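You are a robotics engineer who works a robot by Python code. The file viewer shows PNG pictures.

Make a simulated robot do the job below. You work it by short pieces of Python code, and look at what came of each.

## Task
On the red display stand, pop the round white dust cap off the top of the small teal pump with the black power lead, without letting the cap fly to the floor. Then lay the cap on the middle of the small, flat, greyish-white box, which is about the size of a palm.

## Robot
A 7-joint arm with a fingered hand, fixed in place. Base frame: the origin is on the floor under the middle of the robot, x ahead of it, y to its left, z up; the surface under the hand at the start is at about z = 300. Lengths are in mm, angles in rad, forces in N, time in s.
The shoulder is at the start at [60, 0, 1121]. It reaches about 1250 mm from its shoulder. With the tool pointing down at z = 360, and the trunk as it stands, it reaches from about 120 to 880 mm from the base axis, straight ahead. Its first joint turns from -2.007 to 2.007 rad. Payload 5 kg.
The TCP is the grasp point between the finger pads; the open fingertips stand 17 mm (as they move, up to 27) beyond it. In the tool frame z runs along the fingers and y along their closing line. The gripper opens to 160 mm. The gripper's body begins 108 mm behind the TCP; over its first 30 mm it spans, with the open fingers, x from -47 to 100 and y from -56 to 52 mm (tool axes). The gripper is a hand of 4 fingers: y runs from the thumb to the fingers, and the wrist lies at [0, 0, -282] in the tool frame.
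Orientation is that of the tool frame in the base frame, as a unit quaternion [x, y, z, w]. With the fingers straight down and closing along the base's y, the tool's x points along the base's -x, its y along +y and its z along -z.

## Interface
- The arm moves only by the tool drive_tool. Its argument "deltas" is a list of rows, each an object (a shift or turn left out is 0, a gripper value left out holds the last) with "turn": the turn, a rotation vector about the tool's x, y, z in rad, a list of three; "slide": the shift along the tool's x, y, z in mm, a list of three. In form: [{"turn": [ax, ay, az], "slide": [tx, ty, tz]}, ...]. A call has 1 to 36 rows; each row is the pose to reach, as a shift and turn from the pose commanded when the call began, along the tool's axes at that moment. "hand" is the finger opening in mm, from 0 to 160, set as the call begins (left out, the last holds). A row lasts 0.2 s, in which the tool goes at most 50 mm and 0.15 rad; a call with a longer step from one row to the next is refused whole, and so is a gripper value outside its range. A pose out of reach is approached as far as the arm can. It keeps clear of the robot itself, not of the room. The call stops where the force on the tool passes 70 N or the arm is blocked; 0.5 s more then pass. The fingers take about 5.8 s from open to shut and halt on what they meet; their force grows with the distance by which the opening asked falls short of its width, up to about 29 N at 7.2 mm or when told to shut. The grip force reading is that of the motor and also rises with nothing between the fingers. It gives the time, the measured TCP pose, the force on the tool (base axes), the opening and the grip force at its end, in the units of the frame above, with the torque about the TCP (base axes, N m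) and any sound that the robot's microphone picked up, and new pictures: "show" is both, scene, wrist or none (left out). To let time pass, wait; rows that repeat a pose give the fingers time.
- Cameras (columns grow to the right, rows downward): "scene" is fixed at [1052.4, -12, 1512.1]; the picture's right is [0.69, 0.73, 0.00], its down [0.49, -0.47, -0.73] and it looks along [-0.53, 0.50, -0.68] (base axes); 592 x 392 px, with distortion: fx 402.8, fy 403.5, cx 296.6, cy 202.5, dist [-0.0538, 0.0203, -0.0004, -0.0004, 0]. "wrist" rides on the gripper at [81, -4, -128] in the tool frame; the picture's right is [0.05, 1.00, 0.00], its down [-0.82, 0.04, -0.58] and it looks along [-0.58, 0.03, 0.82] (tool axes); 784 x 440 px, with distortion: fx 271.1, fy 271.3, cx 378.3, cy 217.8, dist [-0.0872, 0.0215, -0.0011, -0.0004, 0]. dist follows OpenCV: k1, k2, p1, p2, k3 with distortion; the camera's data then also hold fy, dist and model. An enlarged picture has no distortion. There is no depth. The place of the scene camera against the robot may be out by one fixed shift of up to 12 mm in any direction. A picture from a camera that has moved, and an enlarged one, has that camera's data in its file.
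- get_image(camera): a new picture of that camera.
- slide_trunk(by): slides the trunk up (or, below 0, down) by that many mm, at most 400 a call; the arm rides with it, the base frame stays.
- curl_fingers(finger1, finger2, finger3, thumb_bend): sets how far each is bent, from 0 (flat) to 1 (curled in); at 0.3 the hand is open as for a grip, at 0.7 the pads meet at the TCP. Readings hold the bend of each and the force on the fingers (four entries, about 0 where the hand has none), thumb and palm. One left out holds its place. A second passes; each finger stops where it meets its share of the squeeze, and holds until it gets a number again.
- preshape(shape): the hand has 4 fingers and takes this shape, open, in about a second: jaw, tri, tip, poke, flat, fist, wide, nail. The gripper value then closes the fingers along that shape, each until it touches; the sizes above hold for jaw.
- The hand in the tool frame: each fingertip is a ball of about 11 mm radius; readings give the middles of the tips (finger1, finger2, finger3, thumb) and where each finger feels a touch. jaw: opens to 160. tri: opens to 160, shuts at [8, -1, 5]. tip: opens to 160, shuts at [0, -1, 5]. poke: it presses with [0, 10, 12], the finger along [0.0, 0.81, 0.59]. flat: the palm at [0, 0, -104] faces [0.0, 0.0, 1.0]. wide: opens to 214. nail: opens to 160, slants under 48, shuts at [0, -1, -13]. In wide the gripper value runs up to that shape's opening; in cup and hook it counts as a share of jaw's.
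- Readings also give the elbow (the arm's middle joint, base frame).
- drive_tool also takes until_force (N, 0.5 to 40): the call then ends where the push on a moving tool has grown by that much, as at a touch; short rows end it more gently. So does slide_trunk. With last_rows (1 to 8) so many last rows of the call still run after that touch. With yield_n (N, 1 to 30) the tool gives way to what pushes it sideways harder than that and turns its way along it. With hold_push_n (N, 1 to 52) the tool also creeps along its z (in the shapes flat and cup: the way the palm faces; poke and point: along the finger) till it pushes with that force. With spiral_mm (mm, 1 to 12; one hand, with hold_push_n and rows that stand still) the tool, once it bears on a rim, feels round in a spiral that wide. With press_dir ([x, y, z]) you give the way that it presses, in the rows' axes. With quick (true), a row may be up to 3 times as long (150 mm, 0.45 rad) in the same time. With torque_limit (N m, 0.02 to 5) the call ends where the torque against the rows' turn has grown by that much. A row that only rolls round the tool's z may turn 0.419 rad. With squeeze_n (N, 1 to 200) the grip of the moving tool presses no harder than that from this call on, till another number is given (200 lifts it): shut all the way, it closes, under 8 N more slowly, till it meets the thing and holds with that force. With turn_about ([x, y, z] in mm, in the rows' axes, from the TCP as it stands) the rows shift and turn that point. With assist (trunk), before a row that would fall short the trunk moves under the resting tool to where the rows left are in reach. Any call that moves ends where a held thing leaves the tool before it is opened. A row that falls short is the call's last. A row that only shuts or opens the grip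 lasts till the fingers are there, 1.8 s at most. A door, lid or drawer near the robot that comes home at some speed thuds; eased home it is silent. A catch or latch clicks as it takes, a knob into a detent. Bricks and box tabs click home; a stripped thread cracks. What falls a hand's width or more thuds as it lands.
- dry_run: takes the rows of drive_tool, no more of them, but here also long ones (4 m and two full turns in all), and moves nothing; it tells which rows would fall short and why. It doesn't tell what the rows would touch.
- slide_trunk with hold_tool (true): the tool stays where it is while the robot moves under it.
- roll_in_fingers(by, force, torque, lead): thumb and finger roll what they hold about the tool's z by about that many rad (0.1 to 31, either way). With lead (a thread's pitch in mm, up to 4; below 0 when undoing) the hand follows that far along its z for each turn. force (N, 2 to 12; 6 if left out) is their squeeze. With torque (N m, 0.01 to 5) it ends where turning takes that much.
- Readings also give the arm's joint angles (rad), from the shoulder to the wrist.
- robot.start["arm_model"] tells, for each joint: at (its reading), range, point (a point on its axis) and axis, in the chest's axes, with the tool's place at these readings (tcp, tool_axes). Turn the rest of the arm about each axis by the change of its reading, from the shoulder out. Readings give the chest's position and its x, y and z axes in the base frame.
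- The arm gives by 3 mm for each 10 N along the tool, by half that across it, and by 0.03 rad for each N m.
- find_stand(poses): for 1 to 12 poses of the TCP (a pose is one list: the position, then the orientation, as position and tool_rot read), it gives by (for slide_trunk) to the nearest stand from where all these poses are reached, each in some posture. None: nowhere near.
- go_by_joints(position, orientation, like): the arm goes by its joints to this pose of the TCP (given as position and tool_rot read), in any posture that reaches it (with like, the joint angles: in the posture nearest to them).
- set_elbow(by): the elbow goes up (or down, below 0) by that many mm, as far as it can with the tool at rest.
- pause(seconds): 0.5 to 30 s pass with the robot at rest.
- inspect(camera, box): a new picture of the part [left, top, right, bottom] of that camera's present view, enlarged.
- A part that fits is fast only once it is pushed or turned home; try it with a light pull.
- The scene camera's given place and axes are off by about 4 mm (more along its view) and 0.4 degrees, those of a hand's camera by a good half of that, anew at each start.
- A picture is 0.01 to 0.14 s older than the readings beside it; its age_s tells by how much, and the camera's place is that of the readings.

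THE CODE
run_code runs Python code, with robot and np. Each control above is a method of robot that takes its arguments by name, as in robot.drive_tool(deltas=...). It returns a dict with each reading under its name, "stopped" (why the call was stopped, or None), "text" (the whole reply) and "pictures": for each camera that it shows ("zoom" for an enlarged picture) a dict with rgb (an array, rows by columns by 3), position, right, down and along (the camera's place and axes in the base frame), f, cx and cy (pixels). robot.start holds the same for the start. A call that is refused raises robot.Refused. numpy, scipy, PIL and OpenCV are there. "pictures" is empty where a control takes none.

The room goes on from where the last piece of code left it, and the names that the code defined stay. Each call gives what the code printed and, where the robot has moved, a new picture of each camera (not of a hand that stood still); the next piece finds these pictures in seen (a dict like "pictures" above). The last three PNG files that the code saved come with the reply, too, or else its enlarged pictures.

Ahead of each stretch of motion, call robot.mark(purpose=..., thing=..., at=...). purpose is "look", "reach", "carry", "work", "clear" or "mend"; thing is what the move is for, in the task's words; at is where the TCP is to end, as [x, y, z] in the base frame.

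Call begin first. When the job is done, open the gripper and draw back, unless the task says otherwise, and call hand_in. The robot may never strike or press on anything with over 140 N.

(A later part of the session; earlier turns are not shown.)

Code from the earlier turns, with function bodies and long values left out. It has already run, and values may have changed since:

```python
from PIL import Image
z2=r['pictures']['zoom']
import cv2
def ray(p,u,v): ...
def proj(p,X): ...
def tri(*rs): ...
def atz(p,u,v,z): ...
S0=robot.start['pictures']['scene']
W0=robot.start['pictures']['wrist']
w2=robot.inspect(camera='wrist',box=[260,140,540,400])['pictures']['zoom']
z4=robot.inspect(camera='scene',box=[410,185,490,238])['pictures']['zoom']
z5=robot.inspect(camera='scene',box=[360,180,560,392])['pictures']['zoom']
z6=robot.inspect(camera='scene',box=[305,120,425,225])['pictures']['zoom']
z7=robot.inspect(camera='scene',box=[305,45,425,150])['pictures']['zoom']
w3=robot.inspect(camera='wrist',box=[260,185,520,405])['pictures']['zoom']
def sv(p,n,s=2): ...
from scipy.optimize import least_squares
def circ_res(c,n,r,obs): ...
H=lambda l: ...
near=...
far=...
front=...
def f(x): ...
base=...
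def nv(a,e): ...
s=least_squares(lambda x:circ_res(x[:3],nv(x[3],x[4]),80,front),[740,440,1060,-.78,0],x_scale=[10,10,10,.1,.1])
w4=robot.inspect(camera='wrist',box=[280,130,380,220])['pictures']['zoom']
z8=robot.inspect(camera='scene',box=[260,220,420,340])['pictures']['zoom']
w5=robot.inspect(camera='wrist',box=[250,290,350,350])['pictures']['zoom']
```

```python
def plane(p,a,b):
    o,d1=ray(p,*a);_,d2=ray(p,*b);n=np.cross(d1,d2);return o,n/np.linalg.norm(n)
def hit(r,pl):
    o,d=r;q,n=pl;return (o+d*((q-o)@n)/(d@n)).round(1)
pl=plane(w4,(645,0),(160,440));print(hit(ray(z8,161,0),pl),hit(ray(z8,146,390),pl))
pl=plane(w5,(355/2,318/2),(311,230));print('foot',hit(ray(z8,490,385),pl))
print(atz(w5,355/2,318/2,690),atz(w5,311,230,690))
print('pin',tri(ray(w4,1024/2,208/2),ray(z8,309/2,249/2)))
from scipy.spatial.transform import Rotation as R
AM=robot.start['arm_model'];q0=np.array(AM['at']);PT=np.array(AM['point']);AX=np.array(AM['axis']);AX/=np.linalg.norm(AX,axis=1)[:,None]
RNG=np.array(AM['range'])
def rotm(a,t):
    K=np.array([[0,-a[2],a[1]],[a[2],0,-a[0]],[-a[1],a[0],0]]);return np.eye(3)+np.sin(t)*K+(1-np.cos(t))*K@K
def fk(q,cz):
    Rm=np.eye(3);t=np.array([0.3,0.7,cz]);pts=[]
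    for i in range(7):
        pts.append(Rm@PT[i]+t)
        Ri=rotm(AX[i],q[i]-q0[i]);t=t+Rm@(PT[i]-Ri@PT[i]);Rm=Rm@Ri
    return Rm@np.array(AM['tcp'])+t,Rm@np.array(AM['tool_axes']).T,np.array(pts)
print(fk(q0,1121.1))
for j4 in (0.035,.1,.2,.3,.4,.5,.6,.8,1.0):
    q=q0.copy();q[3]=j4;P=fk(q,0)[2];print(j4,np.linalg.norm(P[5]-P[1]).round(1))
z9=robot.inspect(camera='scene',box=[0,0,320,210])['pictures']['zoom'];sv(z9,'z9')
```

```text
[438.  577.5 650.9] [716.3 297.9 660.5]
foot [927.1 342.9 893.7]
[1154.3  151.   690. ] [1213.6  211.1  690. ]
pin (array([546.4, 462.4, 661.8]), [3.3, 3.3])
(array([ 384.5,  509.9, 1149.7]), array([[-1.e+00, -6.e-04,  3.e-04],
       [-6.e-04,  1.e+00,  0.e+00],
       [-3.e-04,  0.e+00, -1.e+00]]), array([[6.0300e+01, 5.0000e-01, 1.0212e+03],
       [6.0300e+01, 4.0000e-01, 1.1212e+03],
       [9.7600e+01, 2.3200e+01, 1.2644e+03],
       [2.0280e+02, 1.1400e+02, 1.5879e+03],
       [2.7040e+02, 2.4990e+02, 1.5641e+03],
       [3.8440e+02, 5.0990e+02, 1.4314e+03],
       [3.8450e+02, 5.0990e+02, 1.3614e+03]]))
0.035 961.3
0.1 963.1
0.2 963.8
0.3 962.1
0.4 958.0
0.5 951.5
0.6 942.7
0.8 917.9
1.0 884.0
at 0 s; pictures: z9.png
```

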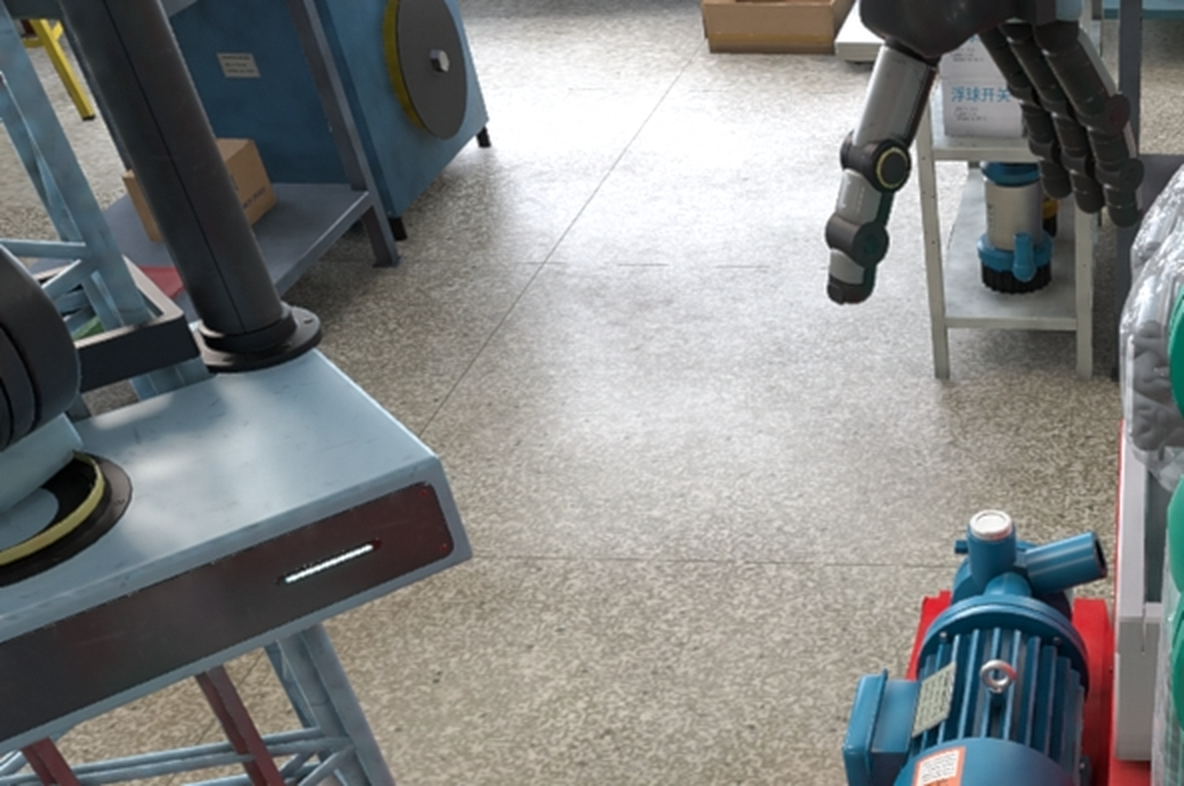

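```python
from scipy.optimize import minimize
GC=np.array([627.,556.,1063.]);GN=nv(-0.775,0)
def sd_cyl(P,c,ax,r,h0,h1):
    D=P-c;h=D@ax;rr=np.linalg.norm(D-np.outer(h,ax),axis=1)-r;hh=np.maximum(h0-h,h-h1)
    return np.minimum(np.maximum(rr,hh),0)+np.hypot(np.maximum(rr,0),np.maximum(hh,0))
Z=np.array([0,0,1.])
def sd_green(P):
    c0=GC*[1,1,0]
    return np.min([sd_cyl(P,c0,Z,110,665,965),sd_cyl(P,c0,Z,50,1000,1045)-40,sd_cyl(P,c0,Z,46,1000,1124),sd_cyl(P,GC,GN,42,-140,140),
      sd_cyl(P,GC,GN,86,132,178),sd_cyl(P,GC,GN,86,-178,-132),sd_cyl(P,GC,GN,76,170,190),sd_cyl(P,GC,GN,76,-190,-170)],0)
def sd_wall(P):
    a=1190-(P[:,0]*.74+P[:,1]*.67);b=P[:,2]-1050
    return np.minimum(np.minimum(np.maximum(a,b),0)+np.hypot(np.maximum(a,0),np.maximum(b,0)),a+60)
HP=[(x,y,z,10) for x in(-40,0,40) for y in(-47,0,47) for z in(-157,-114)]+[(85,y,z,15) for y in(-20,20) for z in (-145,-120)]+[(0,0,z,45) for z in(-190,-212,-240)]+[(0,0,-282,52)]+[(x,y,z,13) for x in(-30,30) for y,z in((60,-80),(70,-50))]+[(0,-60,-60,13)]
HP=np.array(HP,float)
def body(q,cz):
    p,Rm,P=fk(q,cz)
    A=HP[:,:3]@Rm.T+p
    fa=(P[4]-P[5]);fa/=np.linalg.norm(fa)
    B=P[5]+np.outer(np.linspace(25,450,18),fa);C=P[1]+np.outer(np.linspace(.3,1,6),P[3]-P[1])
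    return p,Rm,np.vstack([A,B,C]),np.r_[HP[:,3],np.full(18,48),np.full(6,65)],P
def clear(q,cz):
    p,Rm,X,r,P=body(q,cz);return np.r_[sd_green(X)-r,sd_wall(X)-r]
def best(cap,x0,maxlean,minlean=0):
    def eq(x):
        p,Rm,_=fk(x[:7],x[7]*1000);return np.r_[(p-cap)/100,Rm[2,1]]
    def iq(x):
        p,Rm,_=fk(x[:7],x[7]*1000)
        return np.r_[clear(x[:7],x[7]*1000)/100-x[8],-Rm[2,2]-np.cos(maxlean)]
    b=[tuple(r) for r in RNG]+[(.65,1.63),(-2,2)];b[3]=(0.42,2.5)
    s=minimize(lambda x:-x[8],x0,constraints=[{'type':'eq','fun':eq},{'type':'ineq','fun':iq}],bounds=b,method='SLSQP',options={'maxiter':200})
    p,Rm,P=fk(s.x[:7],s.x[7]*1000)
    print(s.success,'clr',round(s.x[8]*100),'q',s.x[:8].round(2),'lean',round(np.degrees(np.arccos(-Rm[2,2]))),'z',Rm[:,2].round(2),'x',Rm[:,0].round(2),'wrist',P[5].round())
    return s.x
for z in (870,900,930):
    cap=atz(z4,503/2,310/2,z);print(cap)
    best(cap,[-.75,1.5,0,.7,0,.6,1.57,1.4,0],1.0)
    best(cap,[-.45,1.5,1.5,.6,0,1.0,1.57,1.0,0],1.15)
    best(cap,[-.45,1.5,-1.5,.6,0,1.0,1.57,1.0,0],1.15)
```

```text
[794.8 706.4 870. ]
True clr 17 q [-0.63  1.49  0.29  0.48 -0.02  0.93  0.72  1.26] lean 21 z [ 0.04  0.36 -0.93] x [0.09 0.93 0.36] wrist [ 785.  605. 1133.]
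True clr -41 q [-0.52  0.9   1.05  0.88 -1.68  1.2   2.78  0.65] lean 59 z [ 0.84  0.16 -0.52] x [0.51 0.1  0.85] wrist [ 559.  660. 1017.]
True clr -52 q [-0.81  1.51 -0.76  0.64  1.63  1.16  3.    1.23] lean 42 z [-0.11  0.65 -0.75] x [ 0.12 -0.74 -0.66] wrist [ 826.  522. 1081.]
[806.8 672.8 900. ]
True clr 42 q [-0.69  1.49  0.18  0.45 -0.21  1.01  1.64  1.3 ] lean 12 z [ 0.15  0.13 -0.98] x [0.74 0.64 0.2 ] wrist [ 763.  635. 1176.]
True clr -45 q [-0.46  0.94  1.16  0.99 -1.94  1.33  2.97  0.69] lean 65 z [ 0.91  0.05 -0.42] x [0.42 0.02 0.91] wrist [ 552.  658. 1018.]
True clr 42 q [-0.69  1.49  0.18  0.45 -0.21  1.01  1.64  1.3 ] lean 12 z [ 0.15  0.13 -0.98] x [0.74 0.64 0.2 ] wrist [ 763.  635. 1176.]
[818.9 639.3 930. ]
True clr 46 q [-0.75  1.37 -0.12  0.42  0.05  1.23  2.1   1.21] lean 8 z [ 0.14  0.03 -0.99] x [0.97 0.18 0.14] wrist [ 779.  632. 1209.]
True clr -102 q [-0.19  1.05  1.52  1.24 -2.14  1.27 -0.28  0.72] lean 66 z [ 0.88  0.24 -0.41] x [-0.39 -0.11 -0.91] wrist [ 571.  571. 1045.]
True clr 46 q [-0.91  1.5  -1.22  0.42  1.17  1.36  1.91  1.21] lean 8 z [ 0.14  0.03 -0.99] x [0.97 0.18 0.14] wrist [ 779.  632. 1209.]
at 0 s; pictures: none, as the robot has not moved
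```

```python
from scipy.spatial.transform import Slerp
CP=np.array(robot.start['position'],float);CR=R.from_quat(robot.start['tool_rot'])
def ori(yaw,lean,laz=None):
    yaw=np.radians(yaw);laz=yaw if laz is None else np.radians(laz)
    x=np.array([np.cos(yaw),np.sin(yaw),0]);z=-Z;R0=R.from_matrix(np.stack([x,np.cross(z,x),z],1))
    ax=np.cross(-Z,[np.cos(laz),np.sin(laz),0]);return R.from_rotvec(ax*np.radians(lean))*R0
def rows_of(poses):
    return [{'slide':[float(v) for v in CR.inv().apply(p-CP)],'turn':[float(v) for v in (CR.inv()*r).as_rotvec()]} for p,r in poses]
def line(p,r,n,ease=True):
    sl=Slerp([0,1],R.concatenate([CR,r]));t=np.arange(1,n+1)/n
    if ease:t=0.5*t+0.5*(0.5-0.5*np.cos(np.pi*t))
    return [(CP+(np.array(p,float)-CP)*s,sl(min(s,1))) for s in t]
def show(r):
    print({k:r.get(k) for k in ('stopped','position','tool_rot','ft_force','moment','width','finger_force','finger forces','fingertips','joint angles','elbow','chest position')})
def go(poses,**k):
    global CP,CR,last
    last=robot.drive_tool(deltas=rows_of(poses),**k)
    if last['stopped']: CP=np.array(last['position'],float);CR=R.from_quat(last['tool_rot'])
    else: CP,CR=np.array(poses[-1][0],float),poses[-1][1]
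    print(last['text']);return last
RG=ori(41,13);cap0=np.array([807,673,900.]);hov=cap0-300*RG.apply(Z)
robot.mark(purpose='reach',thing='round white dust cap',at=[float(v) for v in hov])
r=robot.slide_trunk(by=180);show(r)
r=robot.preshape(shape='tip');show(r)
CP=np.array(r['position'],float);CR=R.from_quat(r['tool_rot'])
ps=line(hov,RG,23)
print((CR.inv()*RG).as_rotvec())
d=robot.dry_run(deltas=rows_of(ps));print(d['text'])
```

```text
{'stopped': None, 'position': [383.6, 510.3, 1330.0], 'tool_rot': [-0.001, 1.0, 0.0, 0.0], 'ft_force': [-0.9, 0.4, -0.3], 'moment': [0.02, 0.04, 0.02], 'width': 159.6, 'finger_force': 0.1, 'finger forces': [0.1, 0.0, 0.0, 0.0, 0.1, 0.0], 'fingertips': [[30.7, 90.2, 6.2], [-0.3, 89.6, 5.3], [-30.7, 89.7, 6.3], [-0.2, -92.0, 4.1]], 'joint angles': [-0.546, 0.297, 0.559, 1.759, -0.173, 1.134, -0.414], 'elbow': [202.3, 112.1, 1766.7], 'chest position': [-0.5, 0.3, 1301.0]}
{'stopped': None, 'position': [383.7, 510.4, 1330.1], 'tool_rot': [-0.001, 1.0, 0.0, 0.0], 'ft_force': [0.1, 0.1, -0.2], 'moment': [0.0, 0.02, 0.02], 'width': 159.6, 'finger_force': 0.0, 'finger forces': [0.0, 0.1, 0.0, 0.0, 0.0, 0.1], 'fingertips': [[29.4, 122.8, -14.3], [-0.3, 89.6, 5.3], [-29.7, 123.0, -14.7], [-0.2, -92.6, 4.1]], 'joint angles': [-0.546, 0.297, 0.559, 1.759, -0.173, 1.134, -0.414], 'elbow': [202.3, 112.1, 1766.7], 'chest position': [-0.3, 0.4, 1301.1]}
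[-0.27515566  0.10256298  2.41501027]
every row is in reach
fingertips at the last pose, as now bent (base frame): [[857.0, 551.0, 1212.0], [817.0, 560.0, 1186.0], [813.0, 513.0, 1199.0], [697.0, 698.0, 1188.0]]
at 4 s; pictures: scene, wrist
```

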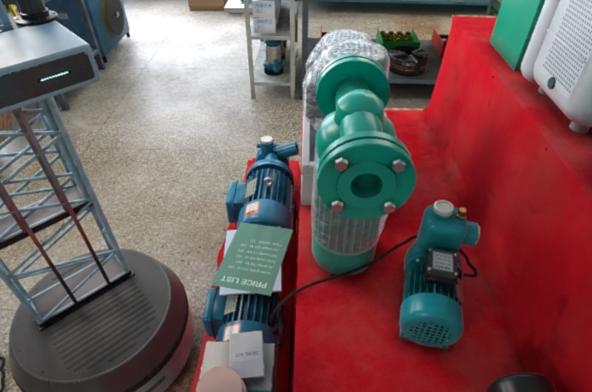

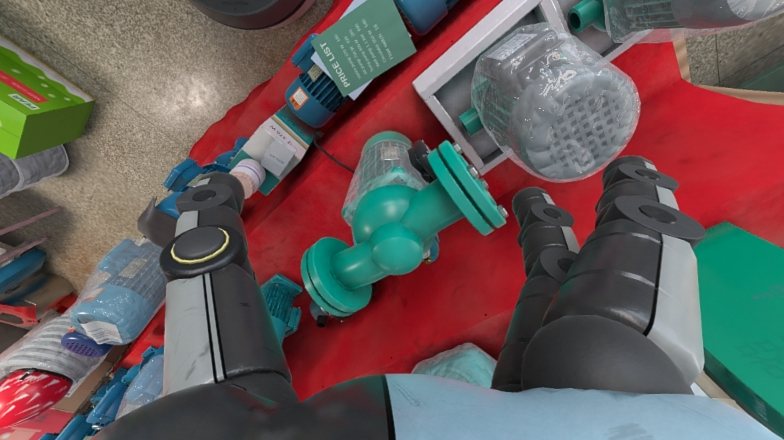

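```python
W1=seen['wrist']
w6=robot.inspect(camera='wrist',box=[290,130,520,330])['pictures']['zoom']
w7=robot.inspect(camera='wrist',box=[215,110,325,200])['pictures']['zoom']
w8=robot.inspect(camera='wrist',box=[380,220,480,290])['pictures']['zoom']
sv(w6,'w6');sv(w7,'w7');sv(w8,'w8')
print(proj(W1,[cap0]),[atz(W1,460,345,z) for z in (1050,1100,1200,1300)])
```

```text
[[429.82580424 252.38282822]] [array([1024.5,  775.7, 1050. ]), array([ 935.9,  742.4, 1100. ]), array([ 758.6,  675.8, 1200. ]), array([ 581.2,  609.1, 1300. ])]
at 4 s; pictures: w6.png, w7.png, w8.png
```

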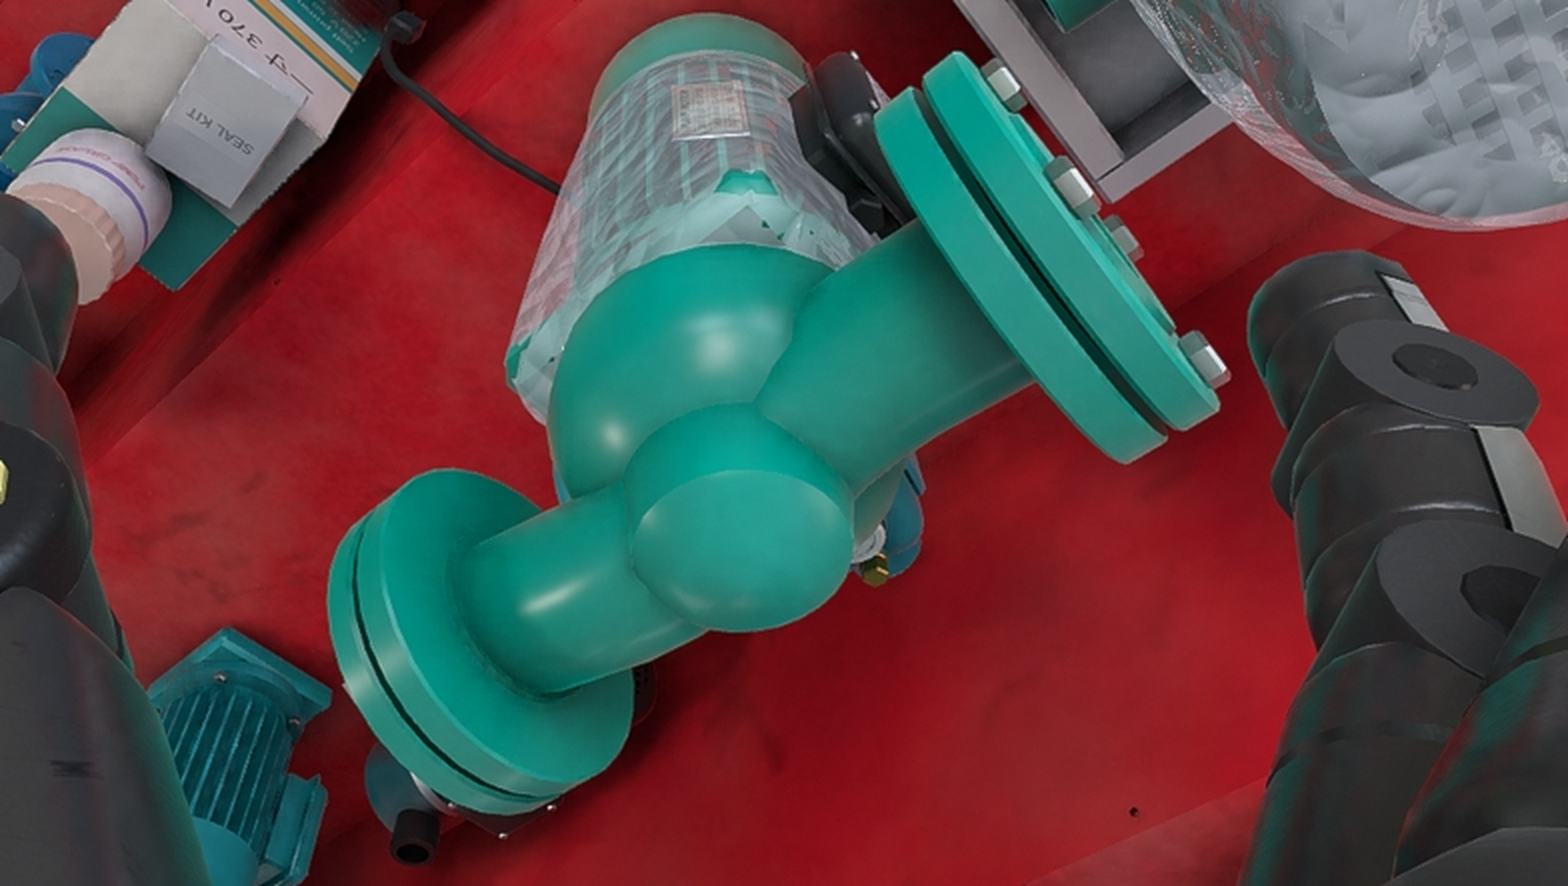

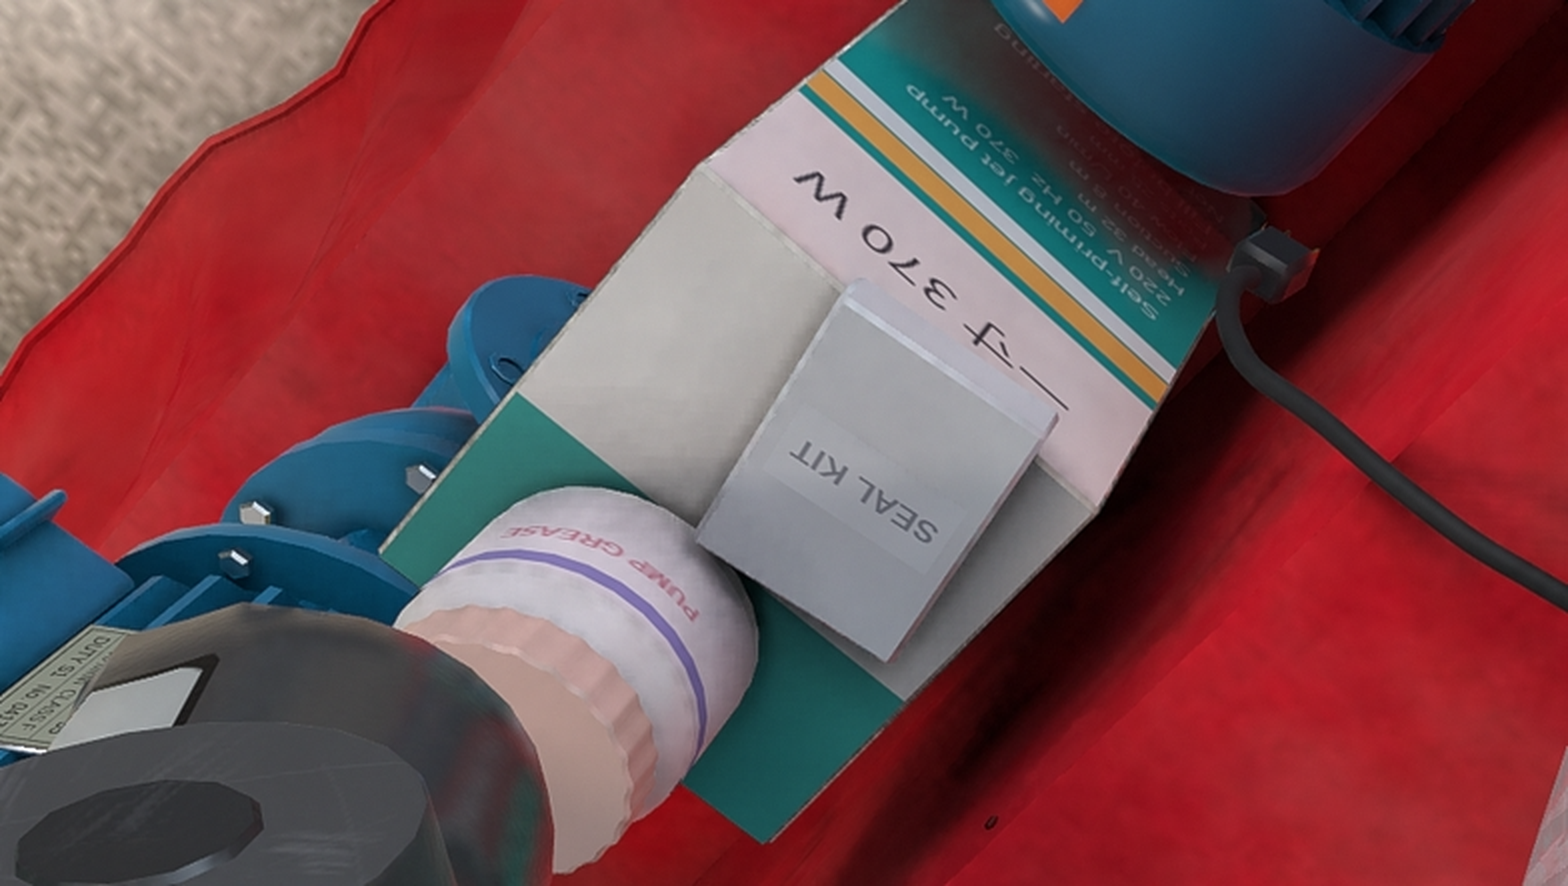

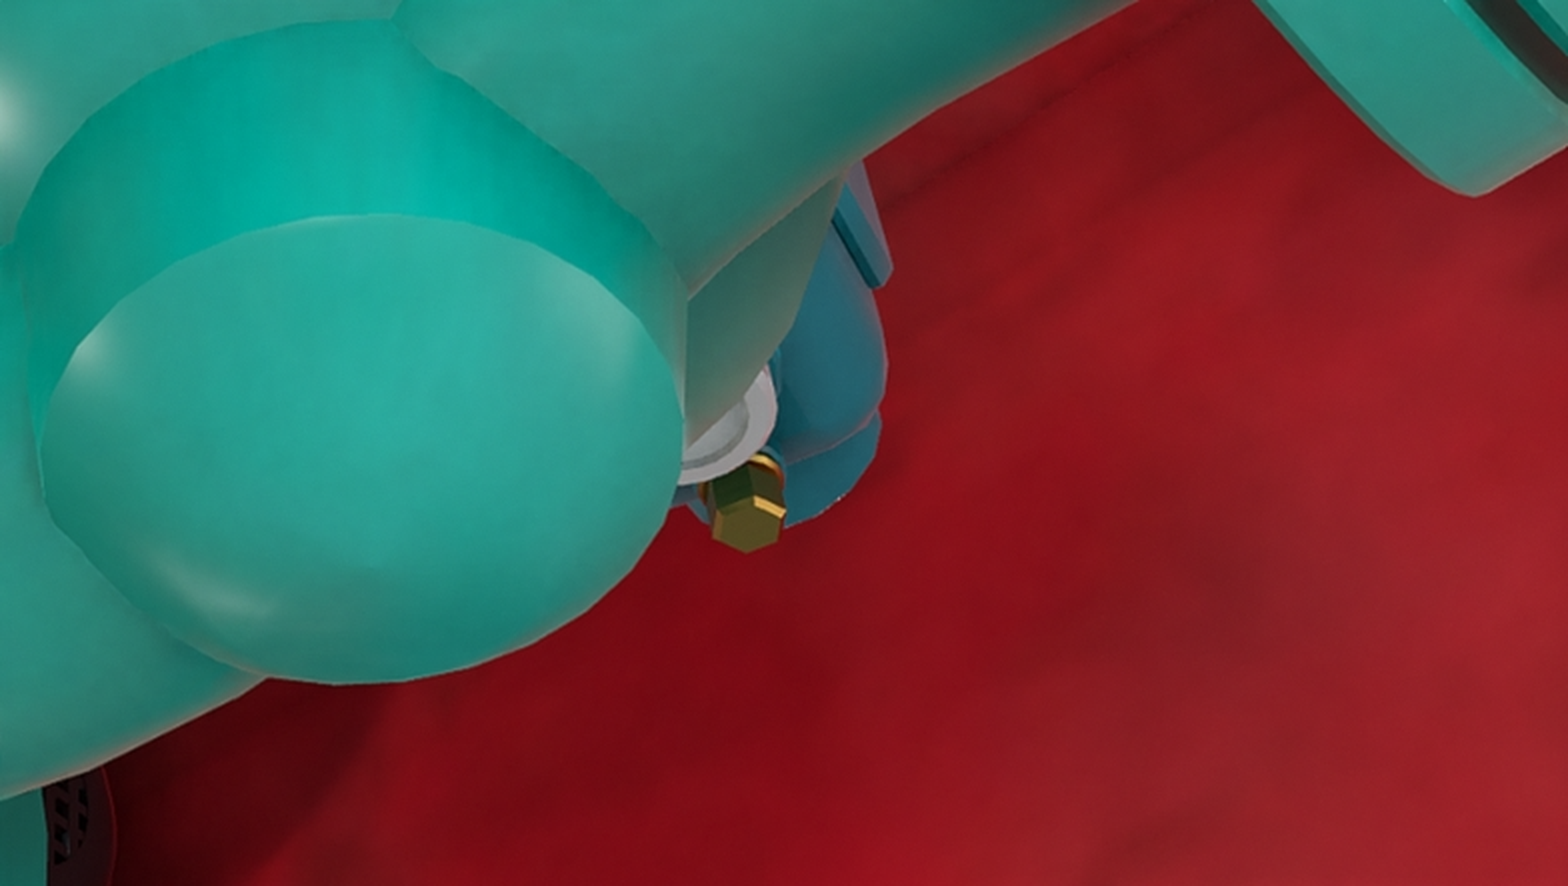

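```python
print('plug',tri(ray(z4,771/2,362/2),ray(w8,747/2,528/2)))
print('cap',tri(ray(z4,503/2,310/2),ray(w8,688/2,410/2)))
for a,b in [((360,152),(1040,440)),((240,163),(838,303)),((368,325),(888,660))]:
    print(tri(ray(z2,*a),ray(w7,b[0]/2,b[1]/2)))
print(atz(w7,697/2,541/2,648))
tub=[(z2,np.array([(107,380),(122,338),(160,303),(207,289),(255,305),(282,345),(288,385)],float)),(w7,H([(440,643),(500,650),(570,692),(615,750),(632,810),(600,862)]))]
s=least_squares(lambda x:circ_res(x[:3],Z,x[3],tub),[720,100,720,45]);print('tub',s.x.round(1),s.fun.round(1))
# check green model vs picture
im=w6['rgb'].copy();im=cv2.resize(im,None,fx=2,fy=2)
a=np.cross(GN,Z);t=np.linspace(0,2*np.pi,60)
for h in (132,178,-132,-178):
    q=proj(w6,GC+GN*h+86*(np.outer(np.cos(t),a)+np.outer(np.sin(t),Z)))*2;cv2.polylines(im,[q.astype(np.int32)],True,(255,255,0),1)
q=proj(w6,GC*[1,1,0]+1124*Z+46*(np.outer(np.cos(t),a)+np.outer(np.sin(t),GN)))*2;cv2.polylines(im,[q.astype(np.int32)],True,(255,255,0),1)
Image.fromarray(im).save('o.png')
```

```text
plug (array([842.7, 675.4, 908.3]), [5.4, 5.4])
cap (array([808.6, 657.2, 907.2]), [5.6, 5.6])
(array([640.6, 258.4, 649.1]), [2.7, 2.7])
(array([597. , 200.3, 650.9]), [2.8, 2.8])
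(array([725.1, 194.4, 648. ]), [2.5, 2.5])
[682.  134.6 648. ]
tub [722.6  96.1 739.5  43.6] [-1.8 -0.2 -0.3  1.1  0.8  1.   5.3  2.7  2.  -1.4 -3.9 -2.8 -4.1]
at 4 s; pictures: o.png
```

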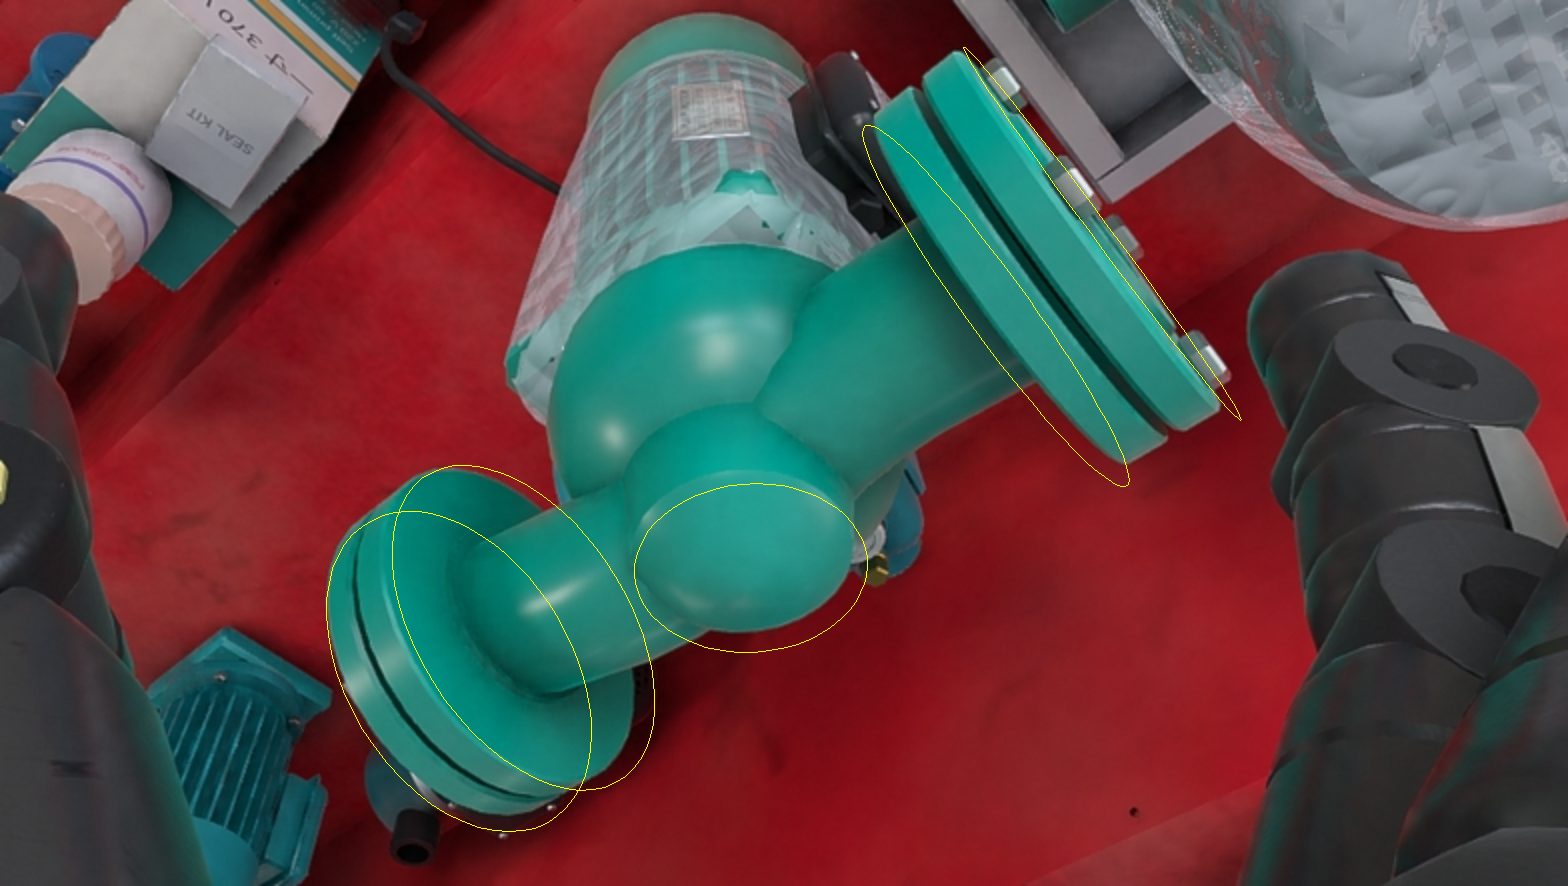

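```python
RG=ori(35,12);cap0=np.array([809,657,905.]);tz=RG.apply(Z);hov=cap0-170*tz
def bez(P,r,n,rend=1.0,rstart=0.0):
    from math import comb
    P=np.array([CP]+list(P),float);m=len(P)-1;u=np.linspace(0,1,400)
    C=sum(comb(m,i)*np.outer(u**i*(1-u)**(m-i),P[i]) for i in range(m+1))
    L=np.r_[0,np.cumsum(np.linalg.norm(np.diff(C,axis=0),axis=1))];L/=L[-1]
    t=np.arange(1,n+1)/n;t=0.5*t+0.5*(0.5-0.5*np.cos(np.pi*t));sl=Slerp([0,1],R.concatenate([CR,r]))
    return [(np.array([np.interp(s,L,C[:,k]) for k in range(3)]),sl(float(np.clip((s-rstart)/(rend-rstart),0,1)))) for s in t]
def steps(ps):
    a=[(CP,CR)]+ps;return max(np.linalg.norm(a[i+1][0]-a[i][0]) for i in range(len(ps))),max((a[i].__getitem__(1).inv()*a[i+1][1]).magnitude() for i in range(len(ps)))
FT=np.array([(30,123,-14,13),(-30,123,-14,13),(0,90,6,13),(0,-93,4,13),(0,50,16,13),(0,-50,16,13)],float);ALL=np.vstack([HP,FT])
ps=bez([[620,580,1320],cap0-380*tz,hov],RG,28,rend=0.85)
print(steps(ps),[int((sd_green(r.apply(ALL[:,:3])+p)-ALL[:,3]).min()) for p,r in ps])
d=robot.dry_run(deltas=rows_of(ps));print(d['text'])
if 'every row is in reach' in d['text'] and min((sd_green(r.apply(ALL[:,:3])+p)-ALL[:,3]).min() for p,r in ps)>30:
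    robot.mark(purpose='reach',thing='round white dust cap',at=[float(v) for v in hov])
    go(ps,hand=76)
```

```text
(np.float64(24.882969942766696), 0.1367987494192014) [191, 185, 178, 173, 167, 161, 157, 155, 155, 159, 154, 145, 137, 127, 115, 103, 91, 82, 77, 72, 53, 35, 24, 18, 15, 13, 12, 12]
every row is in reach
fingertips at the last pose, as now bent (base frame): [[873.0, 549.0, 1091.0], [833.0, 562.0, 1065.0], [825.0, 516.0, 1078.0], [728.0, 712.0, 1067.0]]
at 4 s; pictures: scene, wrist
```

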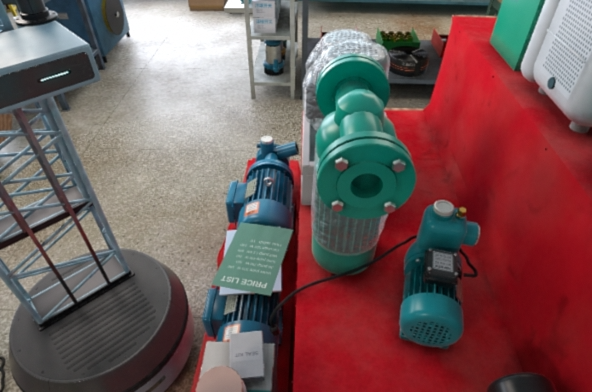

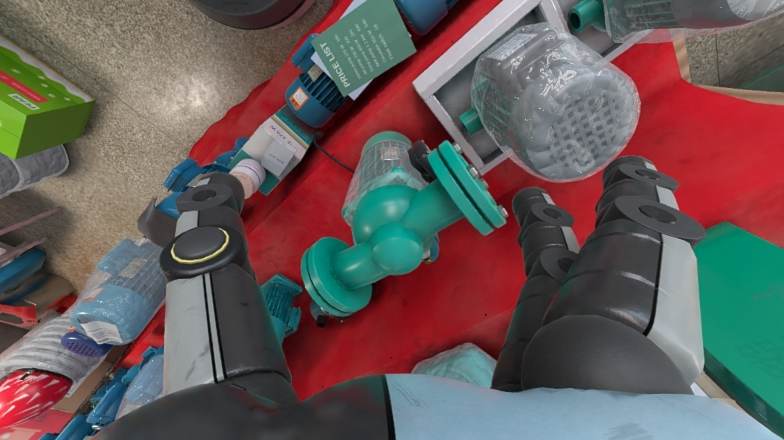

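```python
RG=ori(48,11.5,41);tz=RG.apply(Z);az=ori(48,8,41).apply(Z);hov=cap0-150*az
ps=bez([[620,590,1320],cap0-370*az,hov],RG,28,rend=0.85)
cl=[int((sd_green(r.apply(ALL[:,:3])+p)-ALL[:,3]).min()) for p,r in ps]
print(steps(ps),cl,[int(np.linalg.norm(p+r.apply([0,0,-282])-[60,0,1301])) for p,r in ps])
d=robot.dry_run(deltas=rows_of(ps));print(d['text'])
if 'every row is in reach' in d['text'] and min(cl)>30:
    robot.mark(purpose='reach',thing='round white dust cap',at=[float(v) for v in hov])
    go(ps,hand=76)
```

```text
(np.float64(26.175745103716693), 0.12461561189392271) [191, 184, 178, 172, 166, 159, 154, 152, 152, 155, 151, 142, 132, 122, 110, 97, 85, 78, 76, 79, 79, 63, 55, 52, 51, 50, 49, 47] [686, 693, 702, 712, 722, 734, 746, 759, 772, 786, 800, 814, 828, 842, 854, 866, 876, 884, 891, 897, 902, 905, 909, 912, 914, 916, 918, 919]
every row is in reach
fingertips at the last pose, as now bent (base frame): [[903.0, 579.0, 1076.0], [862.0, 582.0, 1049.0], [863.0, 535.0, 1064.0], [726.0, 705.0, 1047.0]]
time_s: 9.8
position: [796.3, 643.6, 1052.2]
tool_rot: [0.91, 0.404, 0.096, -0.028]
ft_force: [-0.5, -1.0, -0.2]
moment: [0.02, 0.03, 0.03]
width: 76.3
finger_force: 0.1
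shape: tip
bend: [0.02, 0.51, 0.02, 0.51]
finger forces: [0.0, 0.0, 0.1, 0.0, 0.1, 0.1]
fingertips: [[29.5, 123.3, -13.1], [0.1, 48.3, 6.6], [-30.1, 123.1, -12.7], [-0.5, -50.9, 4.4]]
joint angles: [-0.73, 1.168, -0.03, 0.778, 0.028, 0.997, 1.443]
elbow: [414.1, 313.4, 1454.5]
joints allow a turn about the tool's z of: [1.745, -4.712]
trunk travel left (down, up): [-656.0, 334.0]
chest position: [-0.4, 0.5, 1301.1]
chest axes: [[1.0, 0.0, 0.0], [0.0, 1.0, -0.0003], [0.0, 0.0003, 1.0]]
at 10 s; pictures: scene, wrist
```

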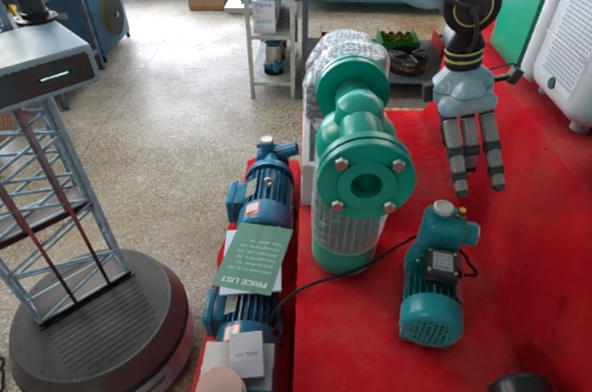

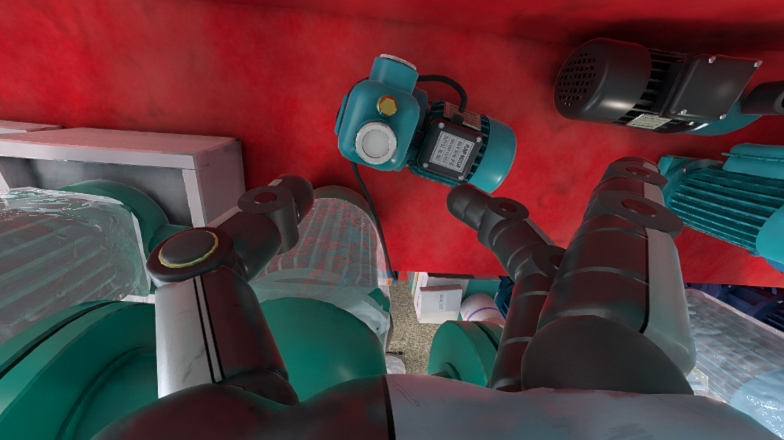

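```python
W2=seen['wrist'];S2=seen['scene'];L2=last
w9=robot.inspect(camera='wrist',box=[320,85,440,180])['pictures']['zoom']
z10=robot.inspect(camera='scene',box=[330,0,560,230])['pictures']['zoom']
w10=robot.inspect(camera='wrist',box=[390,265,510,335])['pictures']['zoom']
sv(w9,'w9');sv(z10,'z10');sv(w10,'w10')
```

```text
at 10 s; pictures: w9.png, z10.png, w10.png
```

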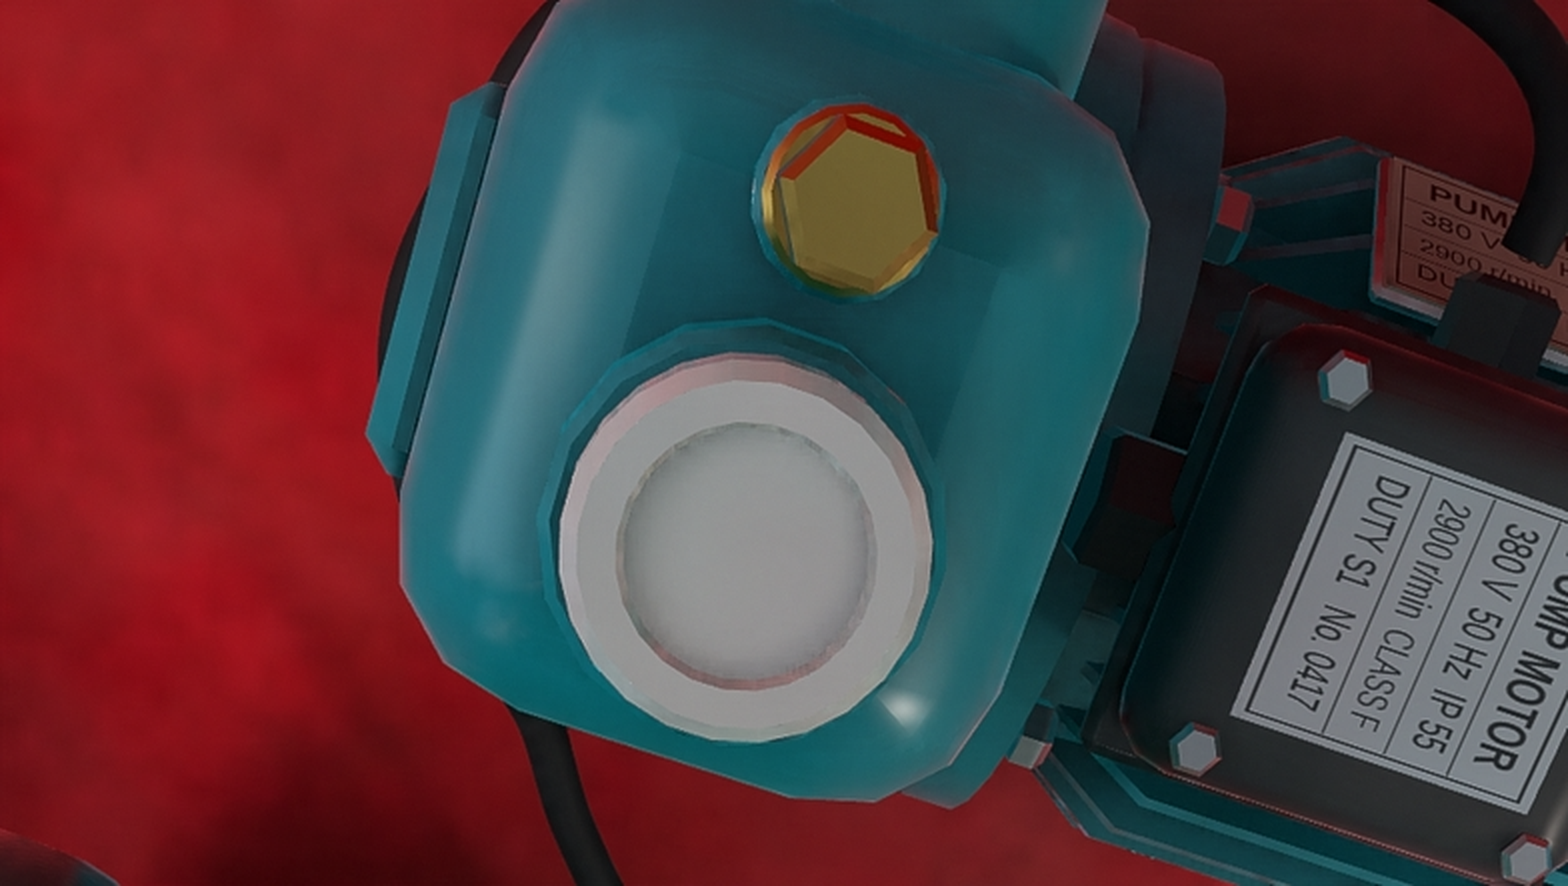

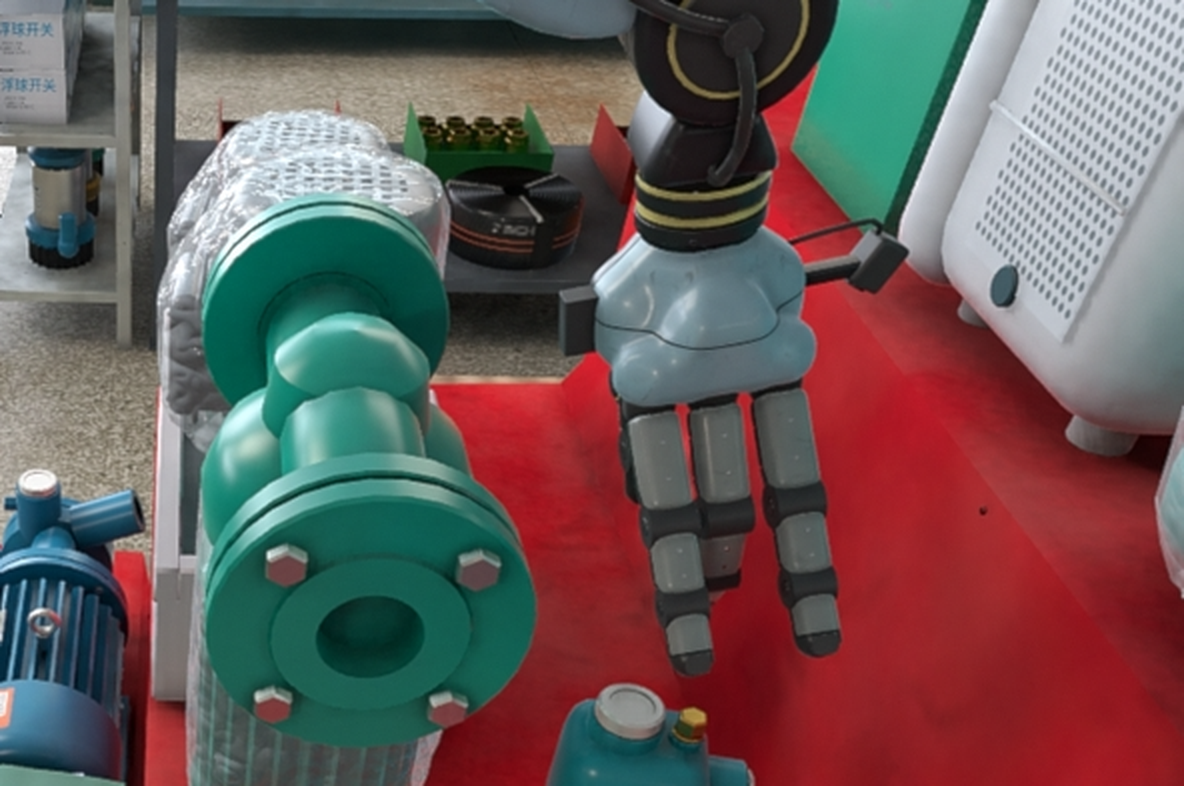

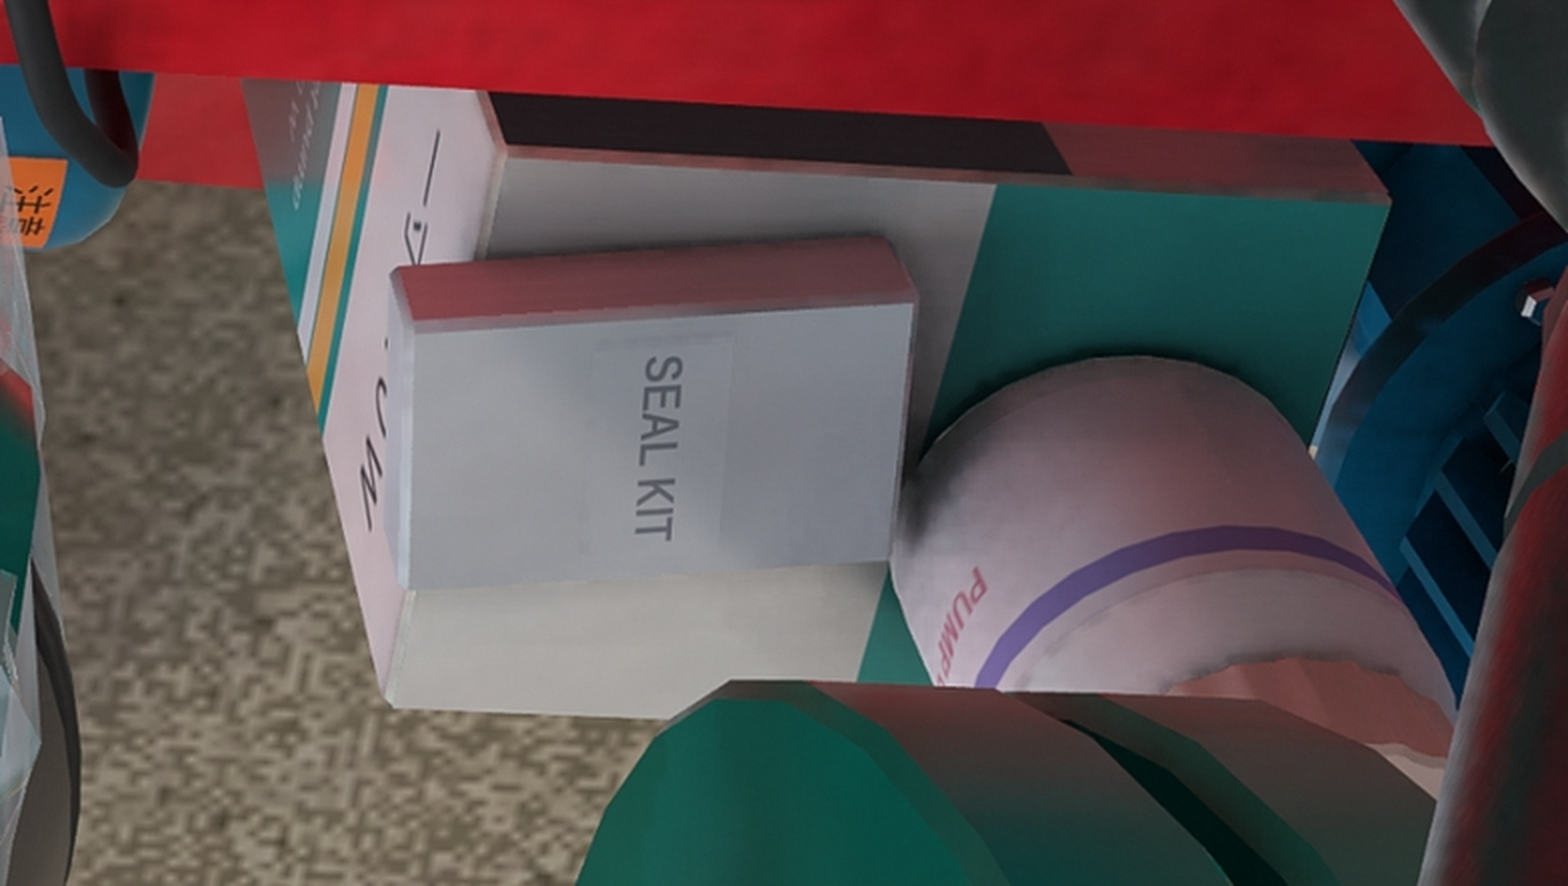

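```python
rp=[ray(z4,771/2,362/2),ray(w8,747/2,528/2),ray(w9,859/2,206/2)]
print('plug all',tri(*rp),'S+W2',tri(rp[0],rp[2]),'W1+W2',tri(rp[1],rp[2]))
inner=[(z4,H([(405,290),(425,257),(480,243),(540,255),(590,288),(608,330),(590,365),(535,379),(470,364),(420,328)])),(w9,H([(616,555),(650,465),(745,422),(840,462),(877,555),(838,650),(745,690),(655,652)]))]
s=least_squares(lambda x:circ_res(x[:3],Z,x[3],inner),[809,657,907,14]);print('inner',s.x.round(1),s.fun.round(1));ci=s.x[:3]
print('cap',tri(ray(z4,506/2,311/2),ray(w9,746.5/2,556/2)))
ztop=ci[2]
c9=atz(w9,746.5/2,556/2,ztop);print('wrist centre',c9,'dia',np.linalg.norm(atz(w9,559/2,545/2,ztop-3)-atz(w9,933/2,545/2,ztop-3)),'boss',np.linalg.norm(atz(w9,547/2,530/2,ztop-12)-atz(w9,944/2,530/2,ztop-12)),'inner',np.linalg.norm(atz(w9,616/2,555/2,ztop)-atz(w9,877/2,555/2,ztop)))
s=least_squares(lambda x:circ_res(np.r_[x[:2],ztop],Z,x[2],inner[:1]),[809,657,14]);cs=s.x[:2];print('scene inner',s.x)
for nm,pts in [('cap bottom',[(343,345),(352,382),(385,420),(440,450),(510,464),(575,458),(615,432),(635,400)]),('chamfer low',[(355,295),(362,332),(395,372),(450,404),(520,419),(585,412),(630,385),(648,345)]),('boss top',[(325,330),(333,385),(370,430),(430,466),(500,484),(580,476),(630,445),(648,410)]),('boss bottom',[(303,410),(322,465),(415,522),(500,540),(570,530),(620,495)])]:
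    s=least_squares(lambda x:circ_res(np.r_[cs,x[0]],Z,x[1],[(z4,H(pts))]),[897,21]);print(nm,(s.x-[ztop,0]).round(1),s.fun.round(1))
for a,b,c in [((360,152),(1040,440),(414,333)),((240,163),(838,303),(410,590)),((368,325),(888,660),(912,305)),(None,(697,541),(890,558))]:
    rs=[ray(w7,b[0]/2,b[1]/2),ray(w10,c[0]/2,c[1]/2)];print(tri(*rs),tri(*(rs+([ray(z2,*a)] if a else []))))
# hand in scene
Rm=R.from_quat(L2['tool_rot']);tips=Rm.apply(L2['fingertips'])+L2['position'];print((proj(z10,tips)*2).round())
def ik(p,r,cz,qi):
    def f(q):
        a,Rm,_=fk(q,cz);return np.r_[a-p,200*(R.from_matrix(Rm).inv()*r).as_rotvec(),50*(q[2]-qi[2])]
    s=least_squares(f,qi,bounds=(RNG[:,0],RNG[:,1]));return s.x,np.abs(s.fun[:6]).max()
q,e=ik(ci,RG,1301,np.array(L2['joint angles']));print(q.round(2),e,clear(q,1301).round())
```

```text
plug all (array([840. , 672.2, 911. ]), [7.7, 4.1, 4.3]) S+W2 (array([841.7, 671.2, 916.8]), [5.4, 5.4]) W1+W2 (array([836.6, 669.8, 909.2]), [0.8, 0.8])
inner [808.3 650.7 919.3  14.9] [-18.1 -16.5  -6.7   1.7  12.7  21.3  21.6  12.6   2.5  -7.3   6.   -3.9
 -16.4 -19.2 -11.1   0.4   9.7  11.7]
cap (array([809.9, 651.3, 918.9]), [4.9, 4.9])
wrist centre [805.3 650.  919.3] dia 40.907945438508655 boss 44.749301670528894 inner 28.27083302628352
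scene inner [814.90253435 651.704131    14.60013493]
cap bottom [-11.7  21.1] [-0.4  0.8  1.1  0.4 -0.7 -0.5 -1.5  1. ]
chamfer low [-2202222.3  2567236.7] [ 15.8  -1.  -15.5 -22.8 -19.5  -6.3  13.5  35.4]
boss top [-13.2  23.4] [ 0.5  0.   0.2  0.5  0.5 -0.8 -1.1  0.4]
boss bottom [-24.6  24. ] [-0.1  2.7 -0.7 -0.8 -1.  -0.3]
(array([638.9, 256.3, 649.5]), [0.0, 0.0]) (array([640.3, 258.2, 650.5]), [2.3, 1.1, 3.2])
(array([596.3, 197.2, 647.9]), [0.4, 0.4]) (array([597.1, 200.3, 650.8]), [2.8, 0.3, 2.7])
(array([723.4, 192.4, 649. ]), [0.3, 0.3]) (array([724.6, 194.1, 649.7]), [2.1, 1.3, 3.2])
(array([682.1, 134.5, 647.8]), [0.1, 0.1]) (array([682.1, 134.5, 647.8]), [0.1, 0.1])
[[791. 635.]
 [681. 586.]
 [670. 655.]
 [627. 486.]]
[-0.72  1.39 -0.03  0.62  0.03  0.94  1.44] 1.9220736113823023e-13 [ 26.  32.  41.  47.  36.  48.  65.  71.  77.  82.  73.  83. 105. 110.
 115. 119. 112. 121. 149. 151. 158. 161.  48.  55.  68.  75.  68.  84.
 120. 131.  58.  69.  63.  63.  68.  76.  86.  97. 108. 121. 135. 152.
 169. 188. 208. 229. 251. 273. 295. 548. 489. 432. 378. 323. 273. 221.
 212. 217. 208. 212. 203. 183. 173. 179. 169. 174. 164. 146. 134. 141.
 130. 137. 125.  93.  84.  89.  80. 156. 168. 184. 205. 182. 175. 124.
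 117. 161. 234. 258. 283. 308. 333. 357. 382. 405. 428. 450. 473. 496.
 518. 541. 564. 586. 609. 631. 966. 900. 836. 772. 710. 642.]
at 10 s; pictures: none, as the robot has not moved
```

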